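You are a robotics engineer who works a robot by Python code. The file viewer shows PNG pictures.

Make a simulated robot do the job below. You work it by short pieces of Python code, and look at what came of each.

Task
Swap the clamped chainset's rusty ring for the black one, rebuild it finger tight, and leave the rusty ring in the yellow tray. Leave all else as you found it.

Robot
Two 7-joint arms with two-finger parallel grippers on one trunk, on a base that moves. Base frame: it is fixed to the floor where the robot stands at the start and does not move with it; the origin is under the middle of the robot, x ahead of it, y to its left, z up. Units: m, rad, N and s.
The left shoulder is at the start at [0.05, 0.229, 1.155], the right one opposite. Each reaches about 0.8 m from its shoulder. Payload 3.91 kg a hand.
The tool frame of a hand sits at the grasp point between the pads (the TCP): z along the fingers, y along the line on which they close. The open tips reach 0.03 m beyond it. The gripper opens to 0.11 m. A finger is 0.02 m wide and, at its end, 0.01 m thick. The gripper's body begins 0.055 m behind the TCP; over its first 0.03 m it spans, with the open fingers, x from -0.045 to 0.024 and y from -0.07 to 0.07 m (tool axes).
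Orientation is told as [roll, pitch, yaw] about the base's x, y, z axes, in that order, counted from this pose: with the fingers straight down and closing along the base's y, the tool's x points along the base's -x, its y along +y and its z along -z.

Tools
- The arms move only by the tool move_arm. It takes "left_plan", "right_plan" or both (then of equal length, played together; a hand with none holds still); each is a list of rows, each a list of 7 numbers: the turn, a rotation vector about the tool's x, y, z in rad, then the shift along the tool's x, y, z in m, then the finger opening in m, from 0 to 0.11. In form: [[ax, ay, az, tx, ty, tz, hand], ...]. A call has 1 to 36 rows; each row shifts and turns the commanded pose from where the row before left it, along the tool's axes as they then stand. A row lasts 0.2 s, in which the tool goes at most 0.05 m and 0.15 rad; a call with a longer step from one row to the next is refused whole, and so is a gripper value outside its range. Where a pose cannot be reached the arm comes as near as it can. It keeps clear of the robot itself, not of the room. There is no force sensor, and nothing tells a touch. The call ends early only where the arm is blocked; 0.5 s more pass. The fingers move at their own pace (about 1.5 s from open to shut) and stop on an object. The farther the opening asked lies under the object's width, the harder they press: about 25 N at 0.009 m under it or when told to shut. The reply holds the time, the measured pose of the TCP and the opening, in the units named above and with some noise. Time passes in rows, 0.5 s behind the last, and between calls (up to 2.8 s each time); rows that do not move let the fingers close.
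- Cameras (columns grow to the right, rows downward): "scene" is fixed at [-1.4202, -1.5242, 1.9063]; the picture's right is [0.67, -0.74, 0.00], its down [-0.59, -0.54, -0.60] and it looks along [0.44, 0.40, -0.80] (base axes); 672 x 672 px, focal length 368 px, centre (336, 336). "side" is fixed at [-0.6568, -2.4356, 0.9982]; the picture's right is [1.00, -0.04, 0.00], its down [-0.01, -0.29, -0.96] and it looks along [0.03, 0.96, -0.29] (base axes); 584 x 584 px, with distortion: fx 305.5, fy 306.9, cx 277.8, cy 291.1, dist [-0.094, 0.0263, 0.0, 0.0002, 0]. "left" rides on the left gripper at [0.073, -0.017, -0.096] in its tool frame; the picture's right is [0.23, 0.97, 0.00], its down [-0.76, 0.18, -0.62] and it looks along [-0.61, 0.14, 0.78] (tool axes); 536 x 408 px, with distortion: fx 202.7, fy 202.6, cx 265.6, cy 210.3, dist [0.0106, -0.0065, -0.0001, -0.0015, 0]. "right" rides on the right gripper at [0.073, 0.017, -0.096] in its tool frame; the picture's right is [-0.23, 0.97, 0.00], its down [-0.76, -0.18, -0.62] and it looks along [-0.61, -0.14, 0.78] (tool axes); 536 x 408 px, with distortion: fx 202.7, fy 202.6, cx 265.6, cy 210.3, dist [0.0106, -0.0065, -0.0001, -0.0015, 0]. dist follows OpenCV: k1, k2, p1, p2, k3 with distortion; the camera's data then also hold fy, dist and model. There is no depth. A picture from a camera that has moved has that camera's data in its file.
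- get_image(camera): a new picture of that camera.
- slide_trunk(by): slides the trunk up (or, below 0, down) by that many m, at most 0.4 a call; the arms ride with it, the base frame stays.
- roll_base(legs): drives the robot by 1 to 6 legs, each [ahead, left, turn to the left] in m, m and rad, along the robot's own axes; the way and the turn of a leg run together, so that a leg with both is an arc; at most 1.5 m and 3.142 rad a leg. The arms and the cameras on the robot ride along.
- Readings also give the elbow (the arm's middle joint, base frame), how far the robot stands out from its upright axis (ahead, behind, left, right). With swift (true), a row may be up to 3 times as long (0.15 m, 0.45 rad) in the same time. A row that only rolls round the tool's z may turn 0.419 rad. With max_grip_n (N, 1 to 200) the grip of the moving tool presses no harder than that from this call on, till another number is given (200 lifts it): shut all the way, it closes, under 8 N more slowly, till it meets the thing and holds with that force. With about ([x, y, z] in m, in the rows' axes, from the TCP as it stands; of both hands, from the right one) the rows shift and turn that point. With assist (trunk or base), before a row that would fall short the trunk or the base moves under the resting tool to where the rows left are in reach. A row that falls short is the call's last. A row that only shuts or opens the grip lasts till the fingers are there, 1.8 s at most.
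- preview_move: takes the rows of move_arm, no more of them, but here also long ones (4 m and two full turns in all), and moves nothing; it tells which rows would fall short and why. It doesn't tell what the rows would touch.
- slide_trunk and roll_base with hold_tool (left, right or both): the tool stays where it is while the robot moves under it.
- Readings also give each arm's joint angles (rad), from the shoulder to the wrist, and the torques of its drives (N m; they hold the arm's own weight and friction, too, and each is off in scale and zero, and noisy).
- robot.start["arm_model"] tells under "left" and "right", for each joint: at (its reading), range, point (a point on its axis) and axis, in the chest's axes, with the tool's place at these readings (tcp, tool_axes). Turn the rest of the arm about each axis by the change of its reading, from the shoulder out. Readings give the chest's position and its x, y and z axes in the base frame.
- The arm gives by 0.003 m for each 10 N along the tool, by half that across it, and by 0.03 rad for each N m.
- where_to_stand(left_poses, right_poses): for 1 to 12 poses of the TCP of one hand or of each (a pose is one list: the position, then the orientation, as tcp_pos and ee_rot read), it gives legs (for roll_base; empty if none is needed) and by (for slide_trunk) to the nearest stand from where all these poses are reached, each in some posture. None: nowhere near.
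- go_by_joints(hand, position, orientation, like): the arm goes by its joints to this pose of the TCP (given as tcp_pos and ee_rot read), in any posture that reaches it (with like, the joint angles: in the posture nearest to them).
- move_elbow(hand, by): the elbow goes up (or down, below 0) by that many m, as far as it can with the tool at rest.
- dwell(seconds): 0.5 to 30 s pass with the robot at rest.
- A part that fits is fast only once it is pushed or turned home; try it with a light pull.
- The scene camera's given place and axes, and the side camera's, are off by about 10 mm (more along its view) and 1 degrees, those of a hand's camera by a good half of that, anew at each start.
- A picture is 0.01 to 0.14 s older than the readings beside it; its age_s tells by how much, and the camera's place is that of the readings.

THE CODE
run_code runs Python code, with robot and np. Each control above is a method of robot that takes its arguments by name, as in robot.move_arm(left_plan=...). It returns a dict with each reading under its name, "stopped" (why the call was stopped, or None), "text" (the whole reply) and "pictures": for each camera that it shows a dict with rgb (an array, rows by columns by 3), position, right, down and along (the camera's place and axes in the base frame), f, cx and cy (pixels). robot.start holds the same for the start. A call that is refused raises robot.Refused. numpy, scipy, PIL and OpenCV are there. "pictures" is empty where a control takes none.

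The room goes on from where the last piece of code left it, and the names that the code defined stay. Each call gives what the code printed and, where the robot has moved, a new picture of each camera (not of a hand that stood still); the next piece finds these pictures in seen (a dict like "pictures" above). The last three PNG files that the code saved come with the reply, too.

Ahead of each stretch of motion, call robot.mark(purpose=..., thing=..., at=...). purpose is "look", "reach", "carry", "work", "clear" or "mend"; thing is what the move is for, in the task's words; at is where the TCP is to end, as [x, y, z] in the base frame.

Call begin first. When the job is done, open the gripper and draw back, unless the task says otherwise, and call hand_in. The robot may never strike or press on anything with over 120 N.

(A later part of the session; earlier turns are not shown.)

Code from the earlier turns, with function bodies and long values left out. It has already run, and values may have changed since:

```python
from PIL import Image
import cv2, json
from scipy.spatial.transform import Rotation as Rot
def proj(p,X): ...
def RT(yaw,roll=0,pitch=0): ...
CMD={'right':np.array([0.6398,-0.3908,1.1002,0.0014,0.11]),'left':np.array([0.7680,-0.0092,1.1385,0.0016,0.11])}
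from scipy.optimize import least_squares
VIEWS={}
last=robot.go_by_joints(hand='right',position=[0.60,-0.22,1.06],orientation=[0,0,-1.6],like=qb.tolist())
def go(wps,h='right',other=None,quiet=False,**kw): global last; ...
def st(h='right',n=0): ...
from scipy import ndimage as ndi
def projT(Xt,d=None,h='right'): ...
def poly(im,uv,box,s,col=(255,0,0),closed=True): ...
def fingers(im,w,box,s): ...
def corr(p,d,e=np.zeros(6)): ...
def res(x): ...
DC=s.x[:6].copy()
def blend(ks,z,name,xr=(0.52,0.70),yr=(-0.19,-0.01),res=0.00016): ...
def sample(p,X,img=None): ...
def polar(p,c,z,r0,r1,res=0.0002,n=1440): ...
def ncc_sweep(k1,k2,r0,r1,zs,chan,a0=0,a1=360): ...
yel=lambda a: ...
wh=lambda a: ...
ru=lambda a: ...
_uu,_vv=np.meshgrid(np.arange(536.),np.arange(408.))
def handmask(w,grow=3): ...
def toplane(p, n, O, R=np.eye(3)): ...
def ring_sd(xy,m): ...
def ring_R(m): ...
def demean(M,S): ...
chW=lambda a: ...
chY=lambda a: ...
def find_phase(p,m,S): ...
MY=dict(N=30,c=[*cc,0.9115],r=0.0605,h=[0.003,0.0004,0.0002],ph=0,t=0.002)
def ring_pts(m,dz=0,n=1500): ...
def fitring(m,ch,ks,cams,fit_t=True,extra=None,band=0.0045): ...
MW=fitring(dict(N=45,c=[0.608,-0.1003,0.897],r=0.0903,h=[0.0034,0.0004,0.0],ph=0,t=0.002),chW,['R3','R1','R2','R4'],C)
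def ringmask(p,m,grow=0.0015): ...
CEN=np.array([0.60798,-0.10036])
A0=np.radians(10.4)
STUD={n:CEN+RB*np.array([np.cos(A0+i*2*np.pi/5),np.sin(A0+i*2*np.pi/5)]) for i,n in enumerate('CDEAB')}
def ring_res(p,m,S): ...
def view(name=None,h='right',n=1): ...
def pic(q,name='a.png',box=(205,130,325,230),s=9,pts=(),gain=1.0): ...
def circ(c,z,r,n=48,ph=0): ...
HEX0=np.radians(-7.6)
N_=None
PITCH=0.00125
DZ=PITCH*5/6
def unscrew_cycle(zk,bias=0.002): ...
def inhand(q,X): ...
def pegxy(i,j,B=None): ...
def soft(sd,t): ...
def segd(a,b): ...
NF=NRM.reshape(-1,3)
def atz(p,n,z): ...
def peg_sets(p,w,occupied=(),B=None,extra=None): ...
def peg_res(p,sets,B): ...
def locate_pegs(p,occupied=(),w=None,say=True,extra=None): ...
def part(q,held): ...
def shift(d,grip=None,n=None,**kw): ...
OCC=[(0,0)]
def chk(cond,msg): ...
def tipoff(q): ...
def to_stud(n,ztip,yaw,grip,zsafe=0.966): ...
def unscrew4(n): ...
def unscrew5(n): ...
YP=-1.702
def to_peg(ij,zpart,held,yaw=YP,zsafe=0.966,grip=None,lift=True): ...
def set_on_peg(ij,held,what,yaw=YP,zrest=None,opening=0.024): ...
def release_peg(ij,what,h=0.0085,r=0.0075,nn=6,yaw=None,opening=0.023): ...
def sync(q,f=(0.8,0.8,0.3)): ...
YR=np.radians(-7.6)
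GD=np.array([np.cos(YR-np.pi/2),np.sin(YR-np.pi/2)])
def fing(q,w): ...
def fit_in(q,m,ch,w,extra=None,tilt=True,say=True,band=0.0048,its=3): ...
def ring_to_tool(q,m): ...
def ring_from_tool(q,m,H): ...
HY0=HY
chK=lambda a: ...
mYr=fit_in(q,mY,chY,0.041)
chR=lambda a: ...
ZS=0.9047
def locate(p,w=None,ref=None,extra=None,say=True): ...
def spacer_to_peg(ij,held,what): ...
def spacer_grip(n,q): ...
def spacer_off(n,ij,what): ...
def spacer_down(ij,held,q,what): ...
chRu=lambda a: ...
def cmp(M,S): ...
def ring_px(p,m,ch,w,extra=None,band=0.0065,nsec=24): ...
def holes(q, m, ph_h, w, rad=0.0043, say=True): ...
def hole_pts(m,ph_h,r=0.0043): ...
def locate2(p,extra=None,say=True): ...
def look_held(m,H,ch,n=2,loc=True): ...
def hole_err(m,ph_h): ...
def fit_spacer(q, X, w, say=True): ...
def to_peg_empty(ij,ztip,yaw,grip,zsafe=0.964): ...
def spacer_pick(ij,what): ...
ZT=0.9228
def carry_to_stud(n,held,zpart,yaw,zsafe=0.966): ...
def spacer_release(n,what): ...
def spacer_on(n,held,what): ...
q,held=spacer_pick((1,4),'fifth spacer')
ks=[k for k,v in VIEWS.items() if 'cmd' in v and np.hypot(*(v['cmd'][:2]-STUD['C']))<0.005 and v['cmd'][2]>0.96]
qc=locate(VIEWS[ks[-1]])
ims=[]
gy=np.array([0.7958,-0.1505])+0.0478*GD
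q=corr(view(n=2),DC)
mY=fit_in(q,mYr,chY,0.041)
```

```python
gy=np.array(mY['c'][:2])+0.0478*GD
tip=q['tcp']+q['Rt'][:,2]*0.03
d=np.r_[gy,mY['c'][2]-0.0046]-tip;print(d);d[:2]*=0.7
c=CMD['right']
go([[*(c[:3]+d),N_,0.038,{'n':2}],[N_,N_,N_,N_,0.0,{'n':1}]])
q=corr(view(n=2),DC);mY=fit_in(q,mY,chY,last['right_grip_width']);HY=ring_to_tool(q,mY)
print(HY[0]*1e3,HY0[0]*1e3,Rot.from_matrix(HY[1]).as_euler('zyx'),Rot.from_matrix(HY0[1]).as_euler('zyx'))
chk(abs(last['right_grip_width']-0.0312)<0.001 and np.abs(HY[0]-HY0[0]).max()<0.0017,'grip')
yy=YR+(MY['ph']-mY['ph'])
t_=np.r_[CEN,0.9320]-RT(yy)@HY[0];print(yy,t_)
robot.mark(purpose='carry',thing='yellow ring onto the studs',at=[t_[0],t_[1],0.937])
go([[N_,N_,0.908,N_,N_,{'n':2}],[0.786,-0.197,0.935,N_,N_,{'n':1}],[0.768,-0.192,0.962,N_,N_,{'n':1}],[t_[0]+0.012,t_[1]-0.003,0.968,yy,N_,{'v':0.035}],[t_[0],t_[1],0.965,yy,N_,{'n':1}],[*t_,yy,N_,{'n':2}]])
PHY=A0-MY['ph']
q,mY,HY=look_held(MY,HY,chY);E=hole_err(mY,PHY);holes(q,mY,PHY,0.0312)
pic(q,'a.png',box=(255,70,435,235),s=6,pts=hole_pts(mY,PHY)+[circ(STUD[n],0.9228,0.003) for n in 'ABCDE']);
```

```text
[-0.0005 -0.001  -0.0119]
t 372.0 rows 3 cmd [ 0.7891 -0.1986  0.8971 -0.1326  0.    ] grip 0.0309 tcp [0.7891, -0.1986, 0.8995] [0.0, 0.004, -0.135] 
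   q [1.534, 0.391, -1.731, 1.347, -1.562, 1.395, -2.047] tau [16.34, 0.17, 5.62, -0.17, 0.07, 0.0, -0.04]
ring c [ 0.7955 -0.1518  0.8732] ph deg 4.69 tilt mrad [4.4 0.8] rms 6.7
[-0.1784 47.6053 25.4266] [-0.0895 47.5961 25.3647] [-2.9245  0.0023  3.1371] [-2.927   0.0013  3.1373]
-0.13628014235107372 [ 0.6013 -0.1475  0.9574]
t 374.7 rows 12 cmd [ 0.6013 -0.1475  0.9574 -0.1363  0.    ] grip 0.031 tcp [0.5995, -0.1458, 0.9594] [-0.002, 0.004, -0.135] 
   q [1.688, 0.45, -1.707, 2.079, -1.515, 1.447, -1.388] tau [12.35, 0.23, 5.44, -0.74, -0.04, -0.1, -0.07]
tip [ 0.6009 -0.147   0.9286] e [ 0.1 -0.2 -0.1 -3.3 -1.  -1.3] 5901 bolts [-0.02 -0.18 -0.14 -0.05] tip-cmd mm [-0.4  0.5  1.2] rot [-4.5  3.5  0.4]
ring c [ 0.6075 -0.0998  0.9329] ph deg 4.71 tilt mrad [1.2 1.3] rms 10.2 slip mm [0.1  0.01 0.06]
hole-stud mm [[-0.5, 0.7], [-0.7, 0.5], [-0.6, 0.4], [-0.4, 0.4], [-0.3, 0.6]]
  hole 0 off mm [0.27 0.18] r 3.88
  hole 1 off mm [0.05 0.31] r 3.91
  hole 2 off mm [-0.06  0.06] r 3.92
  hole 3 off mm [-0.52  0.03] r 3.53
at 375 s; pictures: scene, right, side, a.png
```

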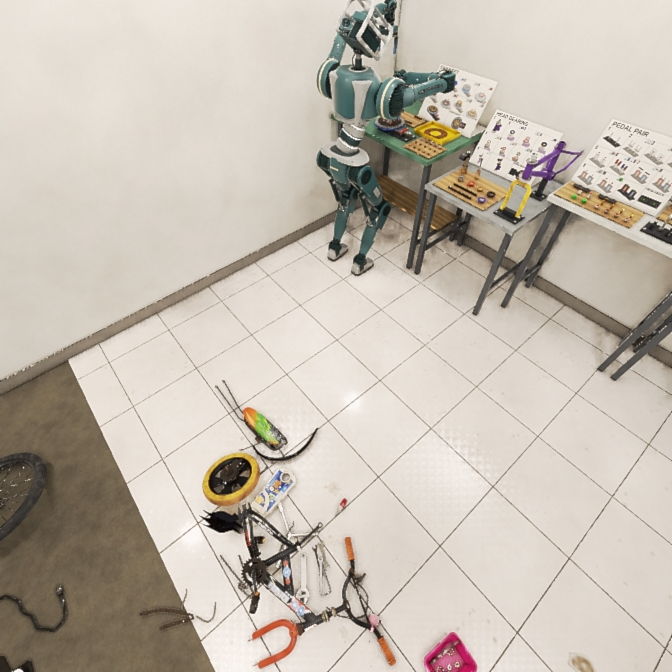

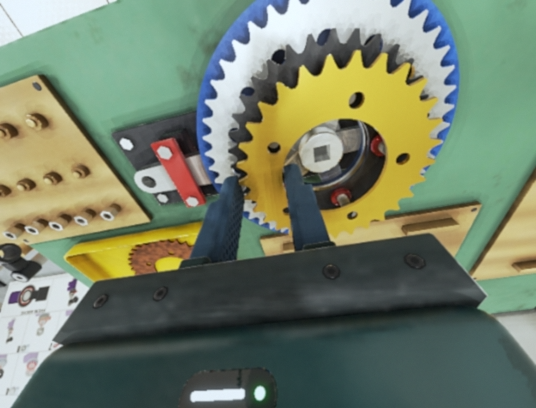

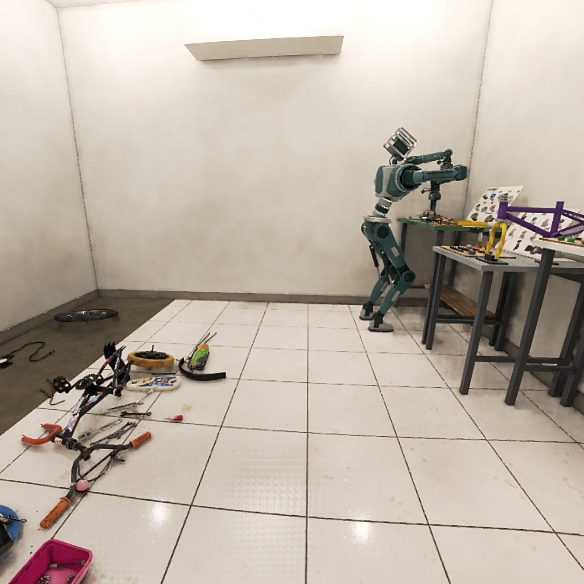

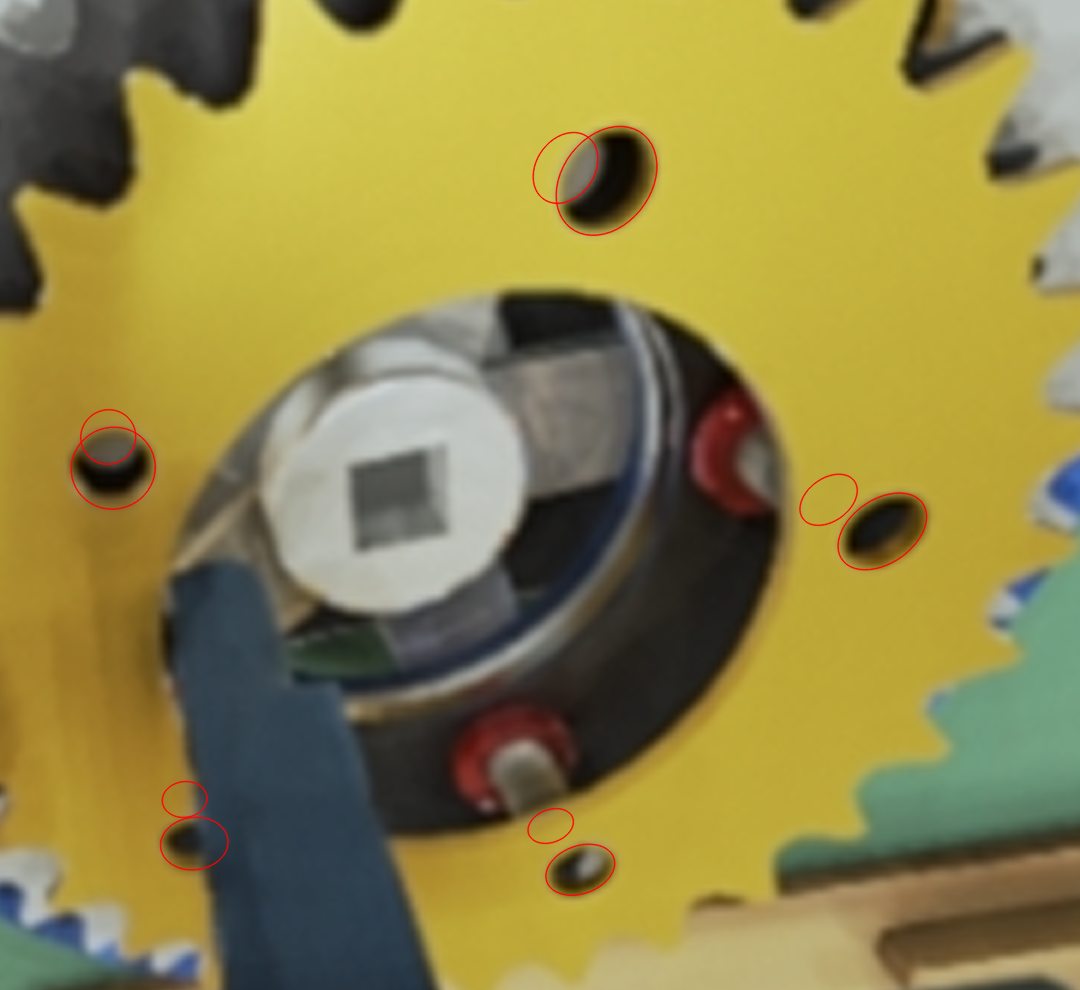

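```python
c=CMD['right'].copy()
go([[c[0]+0.0004,c[1]-0.0003,c[2]-0.006,c[3]-0.002,N_,{'n':2}],[N_,N_,c[2]-0.0120,N_,N_,{'n':4}]])
q,mY,HY=look_held(MY,HY,chY);E=hole_err(mY,PHY)
pic(q,'a.png',box=(255,70,435,235),s=5);
```

```text
t 376.3 rows 6 cmd [ 0.6017 -0.1478  0.9454 -0.1383  0.    ] grip 0.031 tcp [0.601, -0.1467, 0.9465] [-0.002, 0.004, -0.135] 
   q [1.665, 0.449, -1.728, 2.077, -1.55, 1.429, -1.384] tau [12.25, -0.16, 5.35, -0.52, -0.04, -0.09, -0.04]
tip [ 0.6013 -0.1477  0.9156] e [ 0.4  0.6 -1.5 -4.2 -2.5 -0.7] 7457 bolts [ 0.01 -0.14 -0.07 -0.02] tip-cmd mm [-0.5  0.1  0.2] rot [-4.3  2.5  2.2]
ring c [ 0.6078 -0.1005  0.9201] ph deg 4.72 tilt mrad [-0.2  4.1] rms 8.8 slip mm [ 0.05 -0.01 -0.16]
hole-stud mm [[-0.2, 0.1], [-0.4, -0.1], [-0.3, -0.3], [-0.1, -0.2], [-0.0, -0.0]]
at 376 s; pictures: scene, right, side, a.png
```

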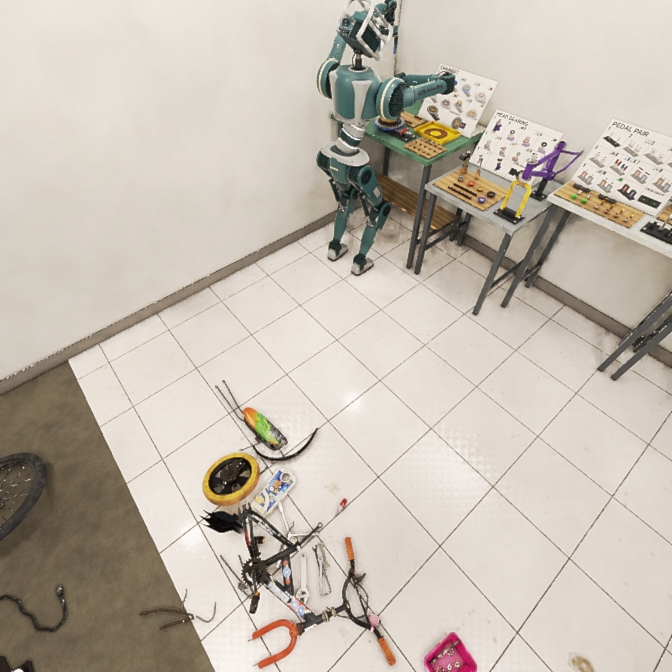

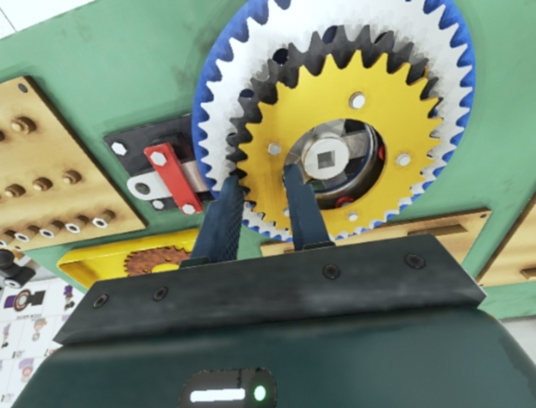

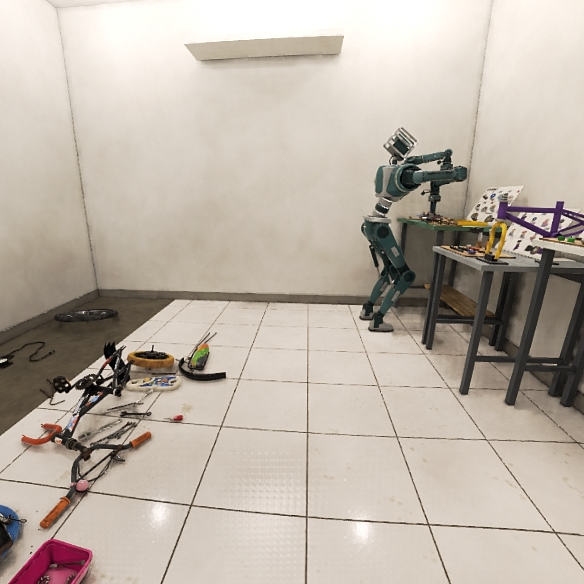

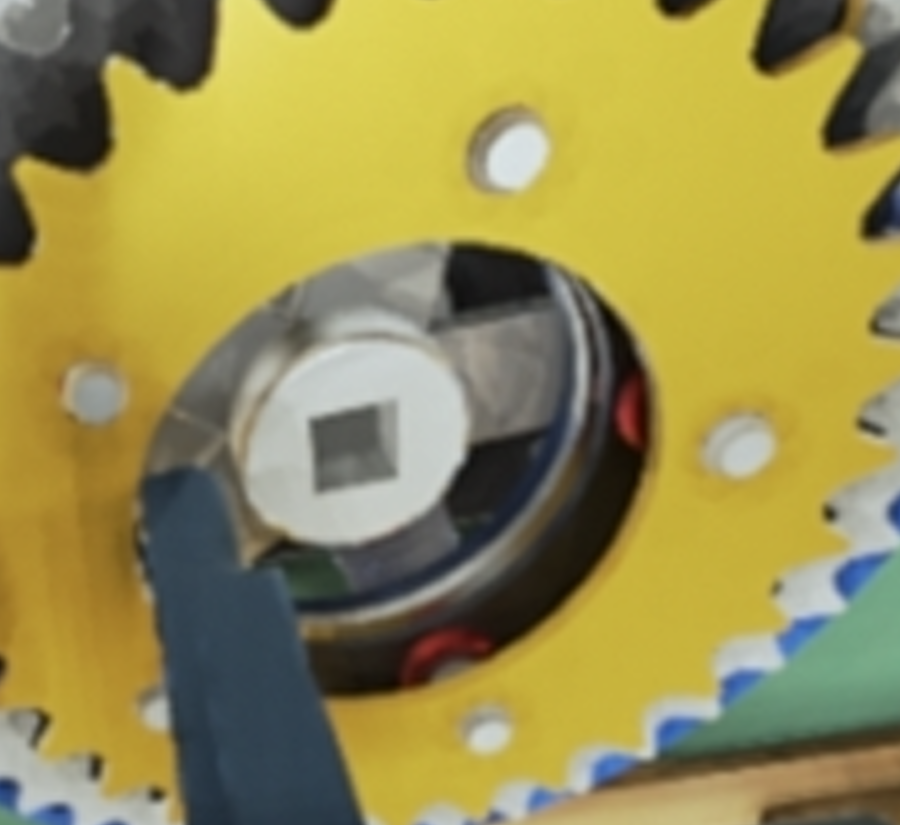

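```python
shift([0.0001,0.0001,0.9103-mY['c'][2]],n=4)
q,mY,HY=look_held(MY,HY,chY);E=hole_err(mY,PHY)
chk(mY['c'][2]<0.9125,'not down')
robot.mark(purpose='clear',thing='yellow ring on the studs',at=[0.602,-0.148,0.963])
go([[N_,N_,N_,N_,0.039,{'n':1}],[N_,N_,0.945,N_,N_,{'n':1}],[N_,N_,0.963,N_,N_,{'n':1}]])
q=locate(view(n=2));mY=fit_in(q,dict(MY),chY,0.039)
pic(q,'a.png',box=(190,10,470,250),s=4);
```

```text
t 377.4 rows 4 cmd [ 0.6018 -0.1477  0.9356 -0.1383  0.    ] grip 0.031 tcp [0.6007, -0.1464, 0.9377] [0.0, 0.004, -0.135] 
   q [1.648, 0.447, -1.74, 2.073, -1.573, 1.417, -1.384] tau [11.72, -0.1, 5.67, -0.4, -0.04, -0.07, -0.12]
tip [ 0.6018 -0.1474  0.907 ] e [ 0.2 -0.2 -0.4 -3.4 -1.9 -1.3] 8077 bolts [ 0.01 -0.08 -0.04 -0.07] tip-cmd mm [-0.1  0.3  1.3] rot [-3.6  2.1  2.1]
ring c [ 0.6083 -0.1002  0.9116] ph deg 4.7 tilt mrad [0.9 2.4] rms 6.8 slip mm [-0.02 -0.01 -0.15]
hole-stud mm [[0.3, 0.3], [0.1, 0.2], [0.2, 0.0], [0.4, 0.1], [0.4, 0.2]]
t 378.7 rows 3 cmd [ 0.6018 -0.1477  0.963  -0.1383  0.039 ] grip 0.039 tcp [0.6016, -0.1462, 0.9646] [0.0, 0.002, -0.135] 
   q [1.693, 0.45, -1.691, 2.079, -1.506, 1.459, -1.388] tau [12.14, 0.02, 5.22, -0.91, 0.01, -0.02, -0.08]
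tip [ 0.6011 -0.1465  0.934 ] e [-0.   0.5 -1.  -1.3 -2.4 -1.3] rms 10.8 7060 tip-cmd mm [-0.7  1.2  1. ] rot [-3.3  1.7  2.4]
ring c [ 0.6083 -0.1001  0.9117] ph deg 4.67 tilt mrad [0.4 2.4] rms 6.0
at 379 s; pictures: scene, right, side, a.png
```

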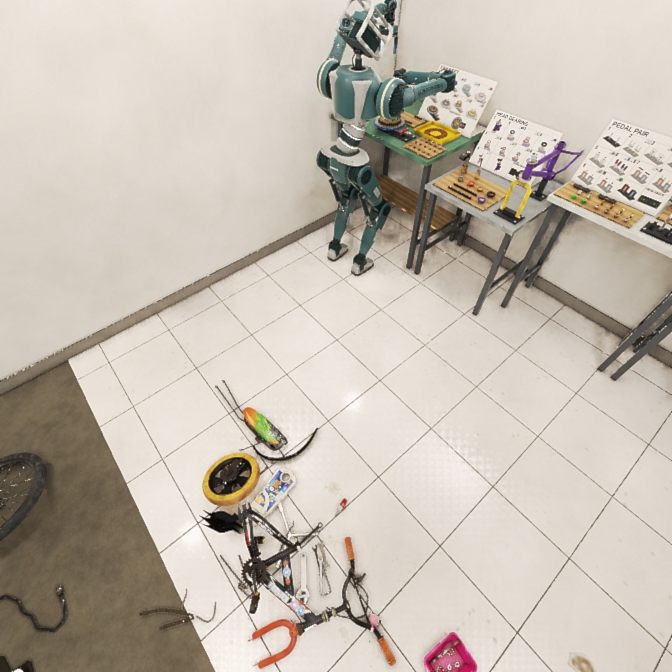

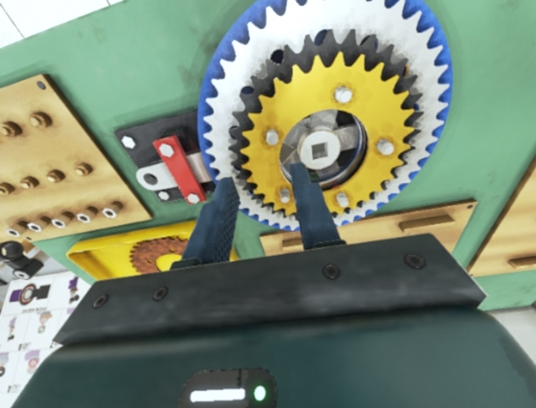

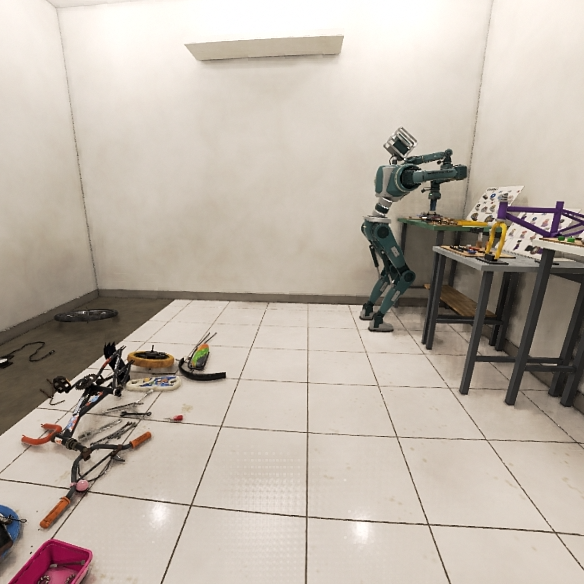

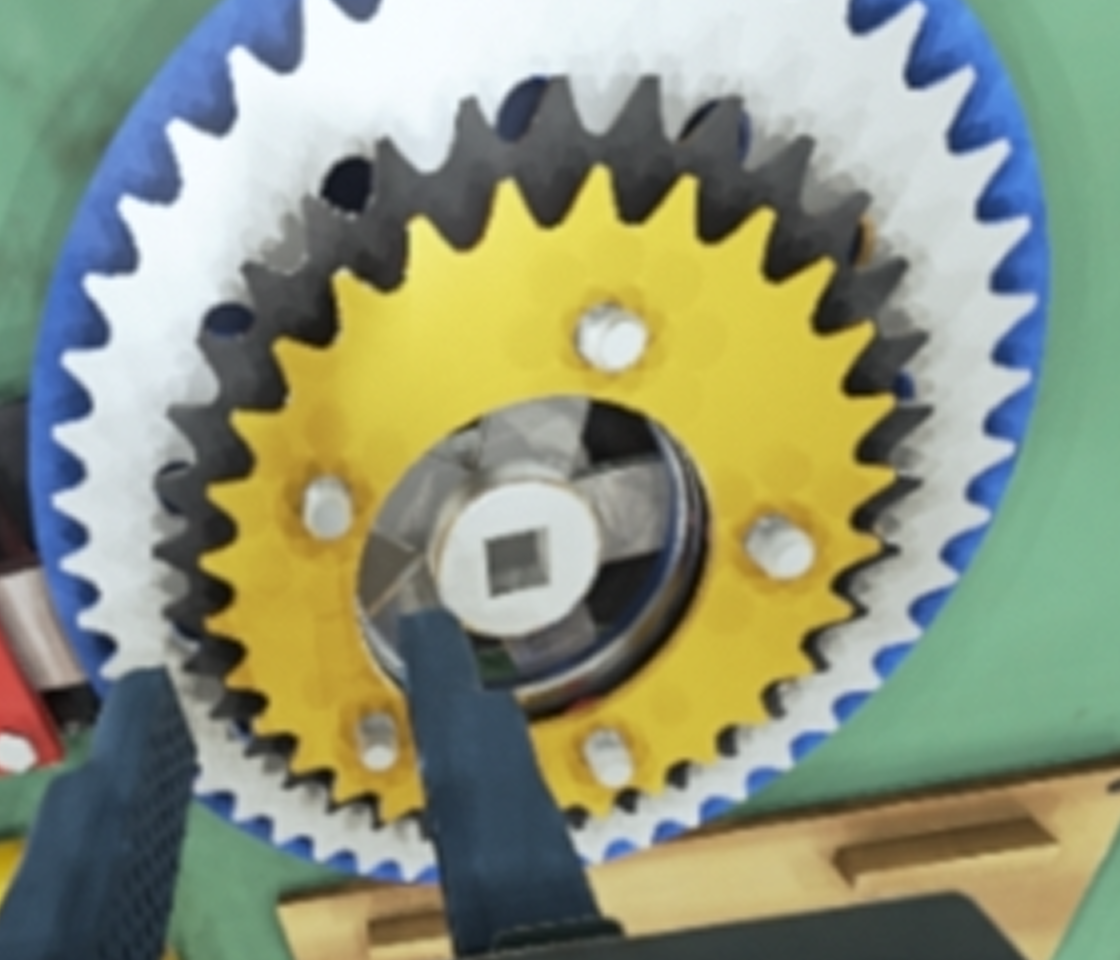

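```python
def hex_sd(xy,ph,af=0.013):
    an=ph+np.pi/6+np.arange(6)*np.pi/3;return (xy@np.stack([np.cos(an),np.sin(an)])).max(1)-af/2
def nut_set(q,X,w):
    hm=np.zeros((408,536),'u1')
    for sg in(-1,1):
        pts=np.array([[x,sg*(w/2+y),z] for x in(-.0105,.0105) for y in(0,0.012) for z in(0.0305,-0.03)])
        cv2.fillConvexPoly(hm,cv2.convexHull(projT(pts).round().astype(np.int32)),1)
    hm=(ndi.binary_dilation(hm,iterations=1)|((_vv>232)&handmask(w))).ravel()
    a,t=atz(q,NF,X[2]);r_=np.hypot(*(a-X[:2]).T);idx=np.nonzero((r_<0.0095)&(r_>0.002)&(t>0)&~hm)[0]
    return NF[idx],q['rgb'].astype(float).reshape(-1,3)[idx,2]
def nut_res(q,S,x):
    a,t=atz(q,S[0],x[2]);a=a-x[:2];A=soft(hex_sd(a,x[3])-0.0001,t);H=soft(np.hypot(*a.T)-0.0039,t);T=A*(1-H);dd=a*100
    M=np.stack([T,H,1-A,T*dd[:,0],T*dd[:,1],H*dd[:,0],H*dd[:,1],(1-A)*dd[:,0],(1-A)*dd[:,1]],1)
    return (S[1]-M@np.linalg.solve(M.T@M+1e-3*np.eye(9),M.T@S[1]))/10
def fit_nut(q,X,ph,w,say=True):
    x=np.r_[X,ph]
    for it in range(2):
        S=nut_set(q,x[:3],w);s=least_squares(lambda y:nut_res(q,S,np.r_[y[:2],x[2],y[2]]),x[[0,1,3]],x_scale=[1e-3,1e-3,.1],loss='soft_l1');x[[0,1,3]]=s.x
    if say: print('  nut top',x[:3],'turn',round(x[3],3),'rms',round(np.std(s.fun)*10,1),len(s.fun))
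    return x[:3],x[3]
ks=[k for k,v in VIEWS.items() if 'cmd' in v and v['cmd'][1]<-0.33 and v['cmd'][0]<0.6 and abs(v['cmd'][2]-0.913)<0.002 and v['cmd'][4]>0.02]
QS=[locate_pegs(VIEWS[k],[(i,j) for i in(0,1) for j in range(5)],say=False) for k in ks];print(ks)
NUTP={}
for j in range(5):
    x=np.r_[pegxy(0,j),0.8728,HEX0 if j==0 else YP];use=[]
    for qq in QS:
        u=proj(qq,x[:3])
        if 20<u[1]<215 and (j<4 and 1 or qq['tcp'][1]<-0.44) and (qq['tcp'][0]<0.57 or j<4): use.append((qq,nut_set(qq,x[:3],0.024)))
    s=least_squares(lambda y:np.concatenate([nut_res(qq,S,y) for qq,S in use]),x,x_scale=[1e-3]*3+[.1],loss='soft_l1')
    NUTP[j]=s.x;print(j,len(use),s.x,(s.x[:2]-pegxy(0,j))*1e3,round(np.std(s.fun)*10,1))
```

```text
['v52', 'v62', 'v74', 'v79', 'v84', 'v89', 'v94']
0 3 [ 0.6096 -0.3457  0.8738 -0.1312] [-0.3192 -0.2631] 13.0
1 5 [ 0.6051 -0.381   0.8735 -1.6968] [-0.0956  0.1631] 15.6
2 6 [ 0.6008 -0.4176  0.8731 -1.7067] [ 0.3814 -0.641 ] 15.0
3 5 [ 0.5951 -0.4523  0.8735 -1.7157] [-0.5998  0.4049] 11.7
4 2 [ 0.5911 -0.4876  0.8746 -1.7139] [0.128  0.8831] 6.7
at 379 s; pictures: none, as the robot has not moved
```

```python
HN=0.0085;ZNP=0.8735
def nut_pick(j,what):
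    yaw=float(NUTP[j][3]);ij=(0,j)
    robot.mark(purpose='reach',thing=what,at=[*pegxy(*ij),0.8975])
    to_peg_empty(ij,0.8755,yaw,0.023)
    q=locate_pegs(view(),OCC);X,ph=fit_nut(q,np.r_[NUTP[j][:2],ZNP],yaw,0.023);print('  vs map',(X[:2]-NUTP[j][:2])*1e3)
    im0=pic(q,None,box=(235,150,295,210),s=7,pts=[circ(X[:2],X[2],0.0075,6,ph)])
    d=np.r_[X[:2],ZNP-HN+0.0024]-q['tip'];chk(np.abs(d[:2]).max()<0.003 and abs(ph-yaw)<0.12,'off');d[:2]*=0.65;c=CMD['right']
    go([[*(c[:3]+d),N_,0.020,{'n':2}],[N_,N_,N_,N_,0.0,{'n':1}]],quiet=True)
    q=locate_pegs(view(),OCC);w=last['right_grip_width'];held=inhand(q,X-[0,0,HN]);X2,ph2=fit_nut(q,X,yaw,w,say=False);h2=inhand(q,X2-[0,0,HN])
    print('held',held*1e3,h2*1e3,'grip',w);held[0]=(held[0]+h2[0])/2;held[1]=-0.00015;X=part(q,held)
    im1=pic(q,None,box=(235,150,295,210),s=7,pts=[circ(X[:2],X[2]+HN,0.0075,6,yaw)])
    Image.fromarray(np.hstack([im0,im1])).save('a.png')
    chk(abs(w-0.0123)<0.0007 and 0.031<held[2]<0.0345,'nut grip');OCC.remove(ij)
    return q,held
YS=1.15;YE=YS-5*np.pi/3
MYn=dict(mY);REF=[(MW,chW),(MYn,chY)]
def nut_hover(n,held,what):
    robot.mark(purpose='carry',thing=what+' onto its stud',at=[*STUD[n],0.950])
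    carry_to_stud(n,held,ZT+0.004,YS)
    return nut_look(n,held)
def nut_look(n,held,name='b.png'):
    q=locate(view());X=part(q,held);w=last['right_grip_width']
    print('  nut-stud',np.round((X[:2]-STUD[n])*1e3,2),'above seat',round((X[2]-0.912)*1e3,2),'grip',w,'q7',last['right_joint angles'][6],last['right_joint torques'])
    pic(q,name,box=(238,150,292,205),s=8,gain=1.2,pts=[circ(X[:2],X[2]+HN,0.0075,6,CMD['right'][3]),circ(STUD[n],ZT,0.003)])
    return q,X
sync(q,(0.3,0.5,0.3))
q,held=nut_pick(0,'first nut')
q,X=nut_hover('A',held,'first nut')
```

```text
tip [ 0.61   -0.3464  0.8763] e [ 1.   0.2  0.5 -3.6  2.8 -2.8] rms 10.9 17 tip-cmd mm [ 0.  -1.   0.8] rot [-3.7  3.4 -3. ]
  nut top [ 0.6097 -0.3458  0.8735] turn -0.117 rms 14.0 446
  vs map [ 0.0814 -0.1112]
tip [ 0.6098 -0.3452  0.8672] e [ 1.3  0.3 -0.3 -3.5  3.7 -3.2] rms 11.1 16 tip-cmd mm [ 0.1 -0.2  0.6] rot [-4.6  4.8 -3.9]
held [ 0.0319 -0.6067 32.1801] [ 0.016  -0.0604 32.1772] grip 0.0125
tip [ 0.5784 -0.1317  0.9287] e [-0.2 -1.3 -1.4  0.2 -1.2 -1.4] rms 9.0 7469 tip-cmd mm [ 0.1 -0.3 -0.2] rot [-2.9 -2.4  0.1]
  nut-stud [ 0.15 -0.34] above seat 14.56 grip 0.0125 q7 -2.573 [11.52, -0.09, 5.06, -0.56, -0.05, -0.03, -0.06]
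at 385 s; pictures: scene, right, side, a.png, b.png
```

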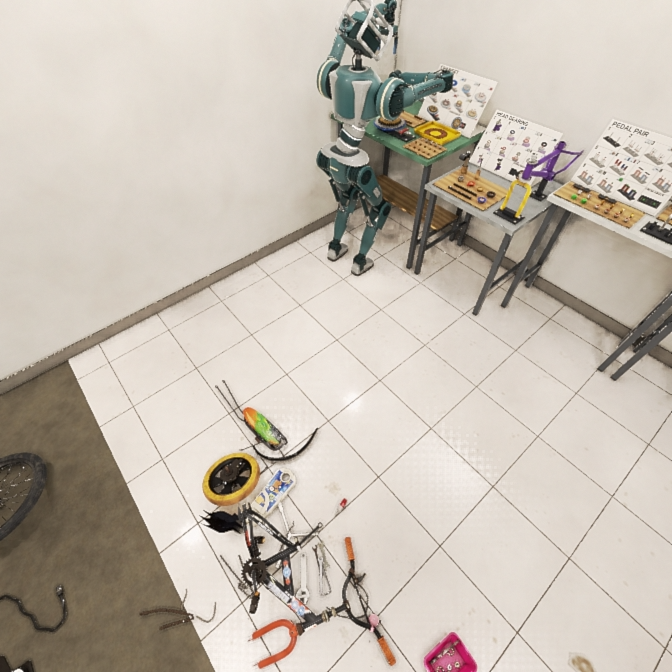

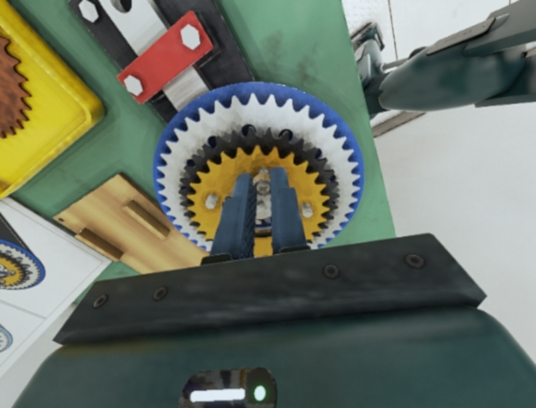

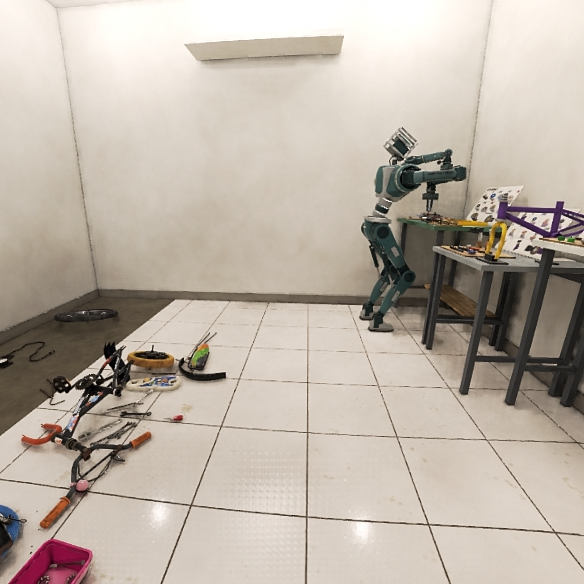

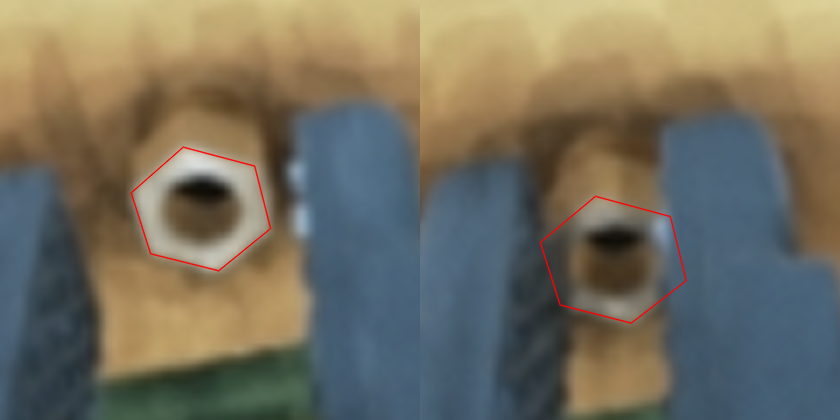

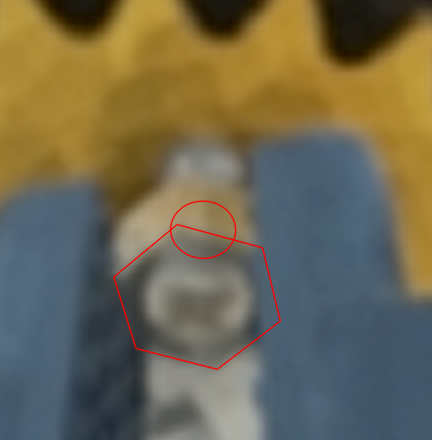

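```python
d=np.r_[STUD['A'],0.912+0.0042]-X;d[:2]*=0.6
shift(d,n=5,quiet=True)
q,X=nut_look('A',held)
```

```text
tip [ 0.5783 -0.1314  0.9195] e [-0.3 -0.5 -0.3 -0.  -1.8  0. ] rms 9.7 7876 tip-cmd mm [ 0.1 -0.3  0.8] rot [-1.6 -1.9 -1. ]
  nut-stud [ 0.04 -0.11] above seat 5.28 grip 0.0125 q7 -2.571 [11.98, 0.49, 5.66, -0.7, -0.34, 0.02, -0.07]
at 386 s; pictures: scene, right, side, b.png
```

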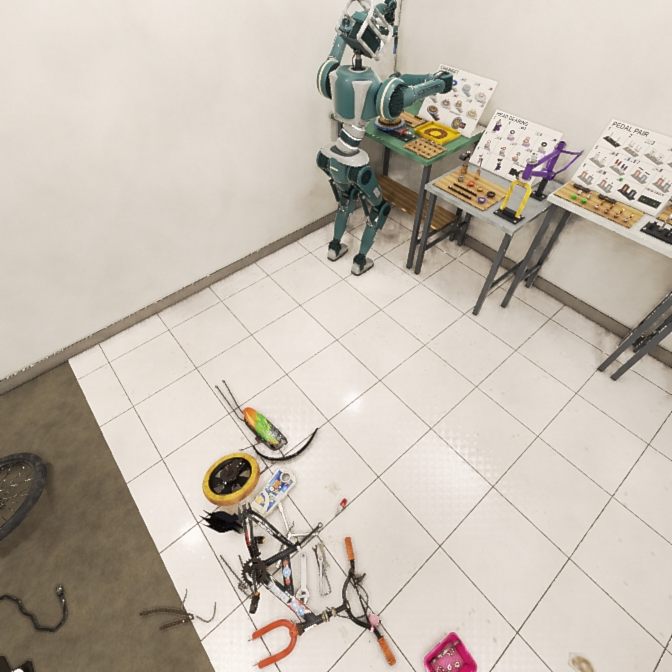

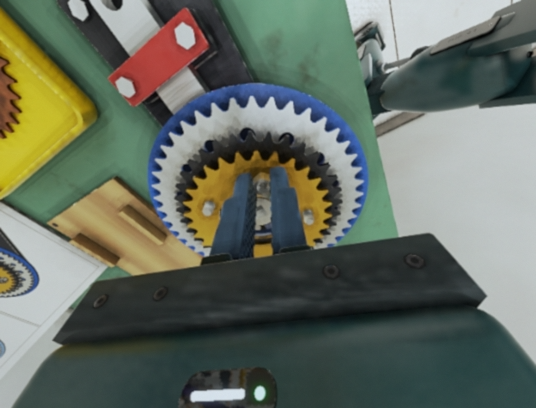

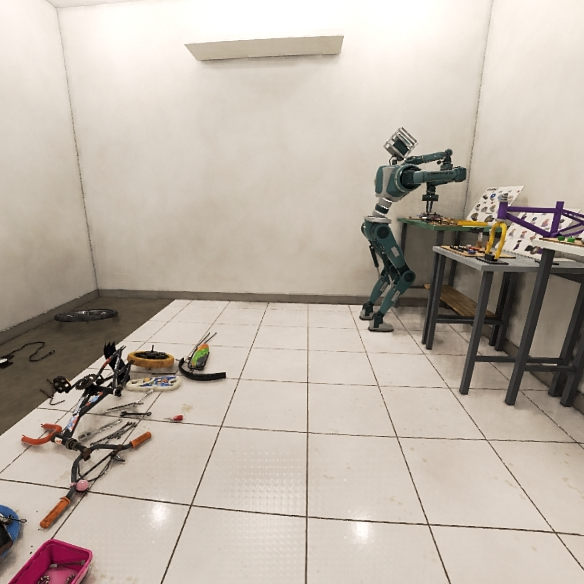

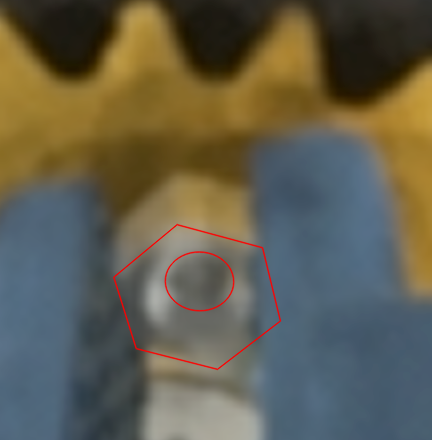

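```python
robot.mark(purpose='work',thing='screw the first nut on',at=[*STUD['A'],0.9445])
c=CMD['right'].copy()
go([[N_,N_,c[2]-0.0009,YS-0.8,N_,{'n':2}],[N_,N_,c[2]-0.0008-DZ,YE,N_,{'w':0.41}]],quiet=True)
q,X=nut_look('A',held)
```

```text
tip [ 0.5784 -0.1316  0.9184] e [ 0.7  0.  -0.5  2.   0.8  2.2] rms 10.7 11466 tip-cmd mm [ 0.3 -0.5  1.6] rot [ 0.8 -4.  -2.5]
  nut-stud [ 0.2  -0.12] above seat 4.23 grip 0.0125 q7 2.672 [10.7, 0.35, 3.58, -0.82, -0.25, -0.05, 0.01]
at 389 s; pictures: scene, right, side, b.png
```

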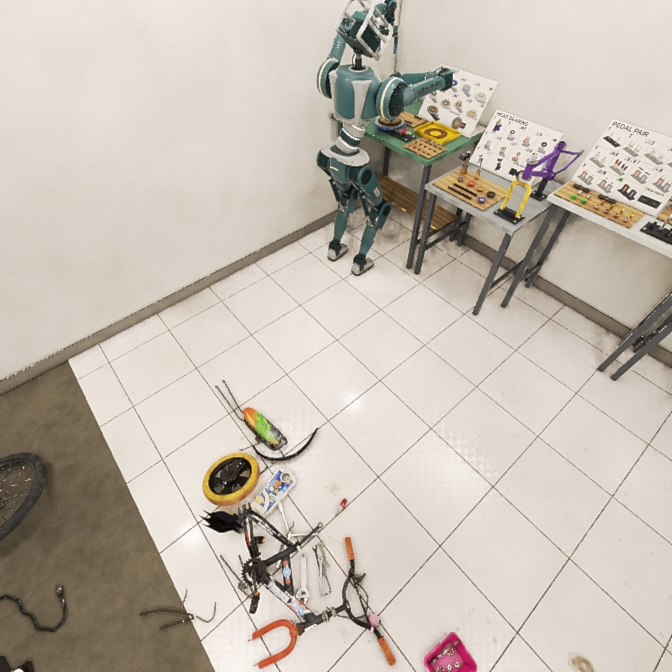

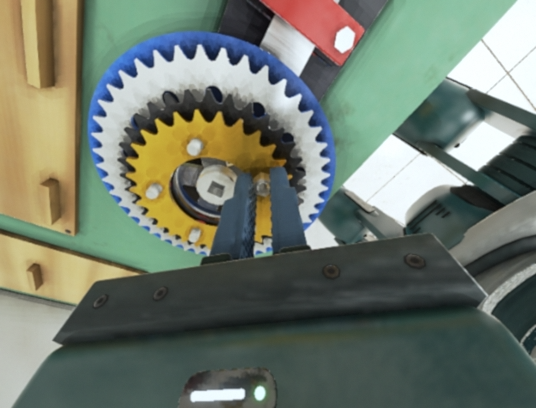

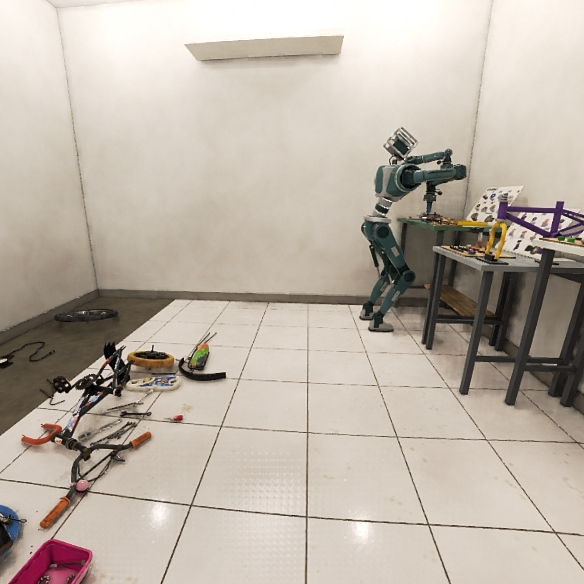

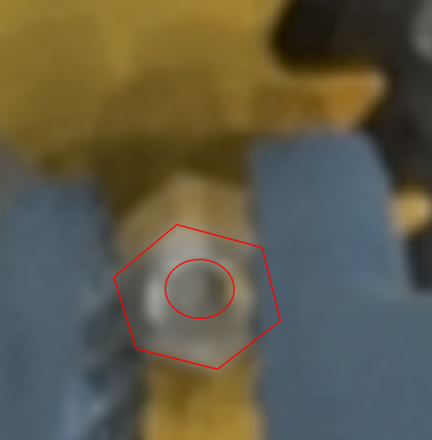

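```python
def screw_cycle(n,h,turn=5*np.pi/3,ys=None,w=0.41):
    # h: height of the nut above its seat before the stroke
    ys=YS if ys is None else ys;z=0.912+h+0.0027+0.03
    go([[N_,N_,N_,N_,0.021,{'n':1}],[N_,N_,z,ys,N_,{'w':0.41}],[N_,N_,N_,N_,0.0,{'n':1}],[N_,N_,z-PITCH*turn/2/np.pi,ys-turn,N_,{'w':w}]],quiet=True)
    q=locate(view());w_=last['right_grip_width'];print('  off axis',np.round((q['tip'][:2]-STUD[n])*1e3,1),'grip',w_,'tau',last['right_joint torques'])
    return q,h-PITCH*turn/2/np.pi
h=X[2]-0.912;ims=[]
for k in range(3):
    q,h=screw_cycle('A',h)
    ims.append(pic(q,None,box=(238,155,292,205),s=8,gain=1.2,pts=[circ(STUD['A'],0.912+h+HN,0.0075,6,YE),circ(STUD['A'],ZT,0.003)]))
    Image.fromarray(np.hstack(ims)).save('b.png')
    chk(abs(last['right_grip_width']-0.0124)<0.0005 and abs(last['right_joint torques'][6])<0.2,'resistance')
print(h)
```

```text
tip [ 0.5785 -0.1317  0.9182] e [ 0.1 -0.8 -0.1  2.3 -0.7  0.4] rms 10.2 11474 tip-cmd mm [ 0.3 -0.5  0.3] rot [ 5.1 -3.  -4.1]
  off axis [ 0.1 -0.2] grip 0.0125 tau [11.91, -0.09, 5.41, -0.48, -0.1, 0.05, -0.04]
tip [ 0.5785 -0.1316  0.9167] e [ 0.4 -0.5 -0.3  2.5 -0.6 -0.1] rms 11.6 11684 tip-cmd mm [ 0.3 -0.5 -0.2] rot [ 6.7 -0.9 -3.6]
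  off axis [ 0.1 -0.2] grip 0.0125 tau [12.3, 1.01, 4.94, -1.23, -0.27, 0.47, 0.03]
tip [ 0.5786 -0.1318  0.9159] e [ 0.1 -1.2 -0.7  5.   0.6 -0.4] rms 11.4 11706 tip-cmd mm [ 0.4 -0.7  0.1] rot [ 3.1 -0.5 -1.6]
  off axis [ 0.2 -0.4] grip 0.0125 tau [11.68, -0.16, 4.93, -0.73, 0.1, 0.24, -0.05]
0.0011025373181731584
at 410 s; pictures: scene, side, b.png
```

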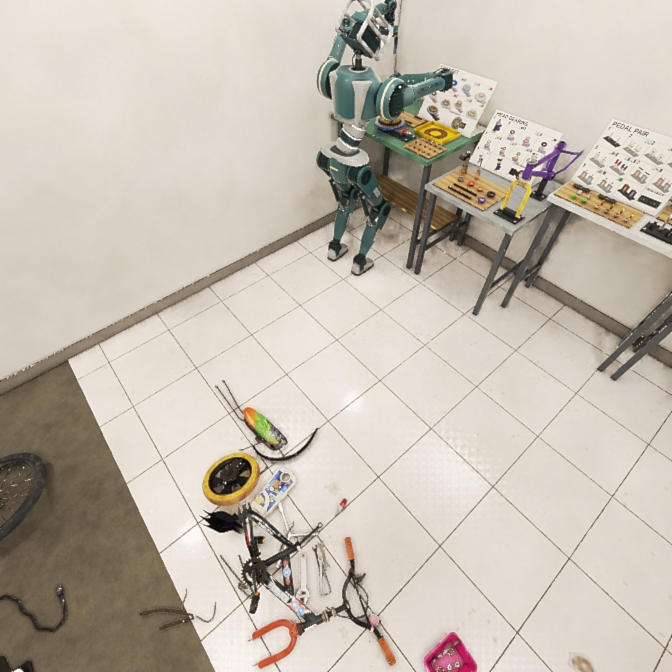

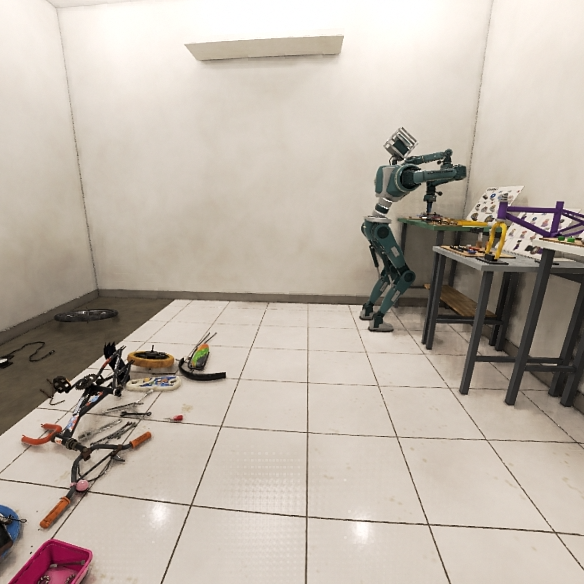

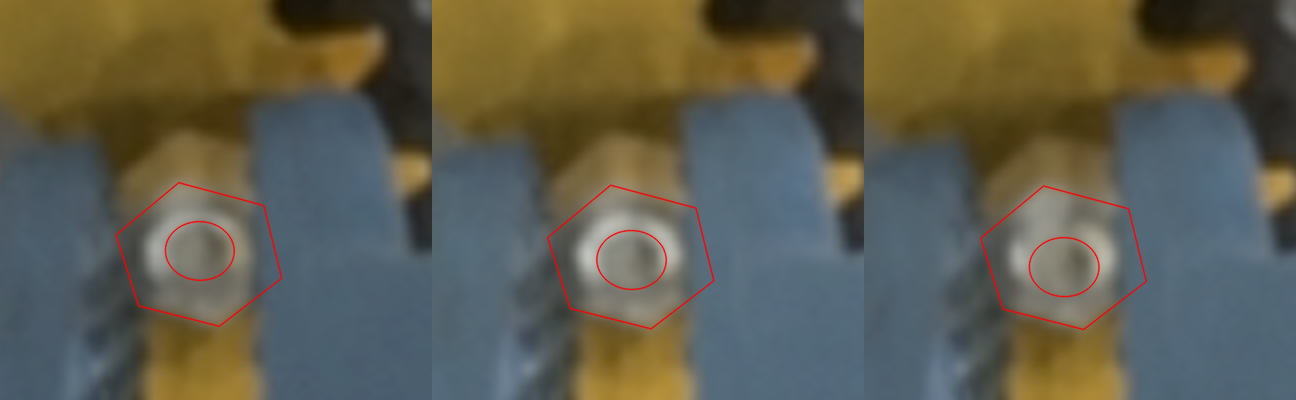

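```python
robot.mark(purpose='work',thing='first nut, screw down finger tight',at=[*STUD['A'],0.945])
q,h=screw_cycle('A',h,turn=3.5)
print(h,last['right_ee_rot'],last['right_joint angles'][6],CMD['right'])
pic(q,'a.png',box=(228,140,302,215),s=8,gain=1.2,pts=[circ(STUD['A'],0.9205,0.0075,6,CMD['right'][3]),circ(STUD['A'],ZT,0.003)])
```

```text
tip [ 0.5781 -0.132   0.9147] e [ 0.3 -0.8  0.2 -1.7  2.8 -0.7] rms 9.5 13317 tip-cmd mm [-0.1 -0.8 -0.4] rot [ 3.6  6.9 -3. ]
  off axis [-0.3 -0.5] grip 0.0125 tau [11.21, 0.82, 4.36, -1.09, -0.29, 0.25, -0.05]
0.00040623444214611616 [-0.002, -0.001, -2.351] 0.93 [ 0.5782 -0.1311  0.9451 -2.35    0.    ]
at 417 s; pictures: scene, right, side, a.png
```

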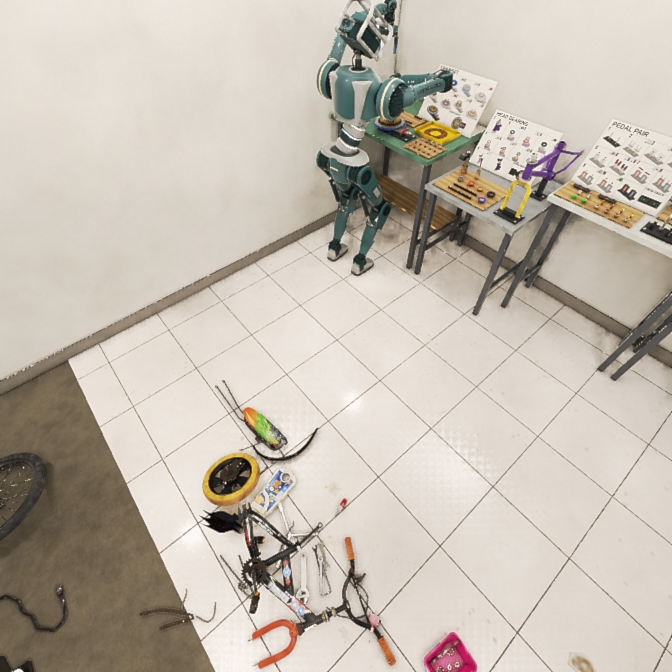

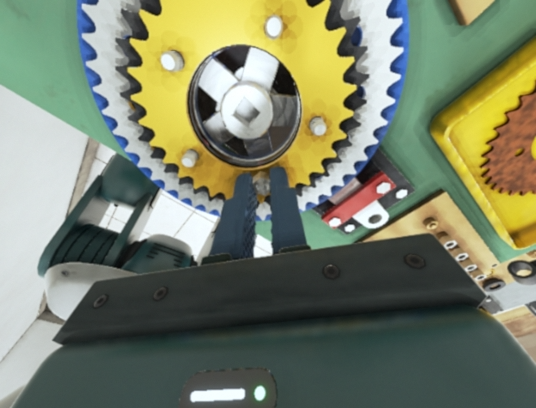

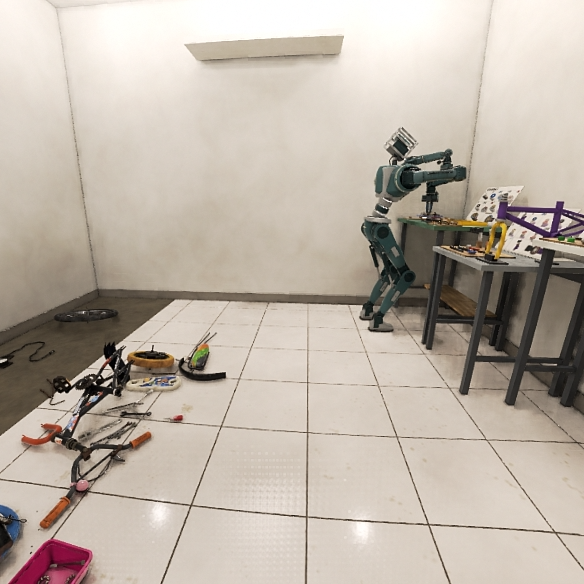

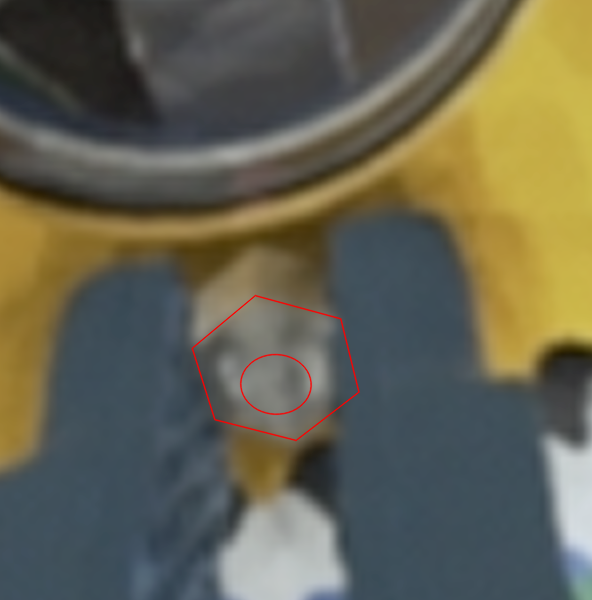

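```python
def turn_on(da):
    global h
    c=CMD['right'];dz=PITCH*da/2/np.pi
    go([[N_,N_,c[2]-dz,c[3]-da,N_,{'w':0.3}]],quiet=True);h-=dz
    print('yaw',round(CMD['right'][3],3),'meas',last['right_ee_rot'],'q7',last['right_joint angles'][6],'grip',last['right_grip_width'],'tau',last['right_joint torques'],'h',round(h*1e3,2))
    return last['right_joint torques'][6],last['right_grip_width']
t,w=turn_on(0.87)
if abs(t)<0.15 and w<0.0129: t,w=turn_on(0.866)
```

```text
yaw -3.22 meas [-0.005, -0.001, 3.066] q7 1.798 grip 0.0125 tau [12.07, 1.16, 4.78, -1.09, -0.19, 0.54, 0.13] h 0.23
yaw -4.086 meas [-0.002, -0.001, 2.203] q7 2.663 grip 0.014 tau [11.7, 0.67, 4.5, 0.11, 0.38, 0.43, 0.05] h 0.06
at 419 s; pictures: scene, right, side
```

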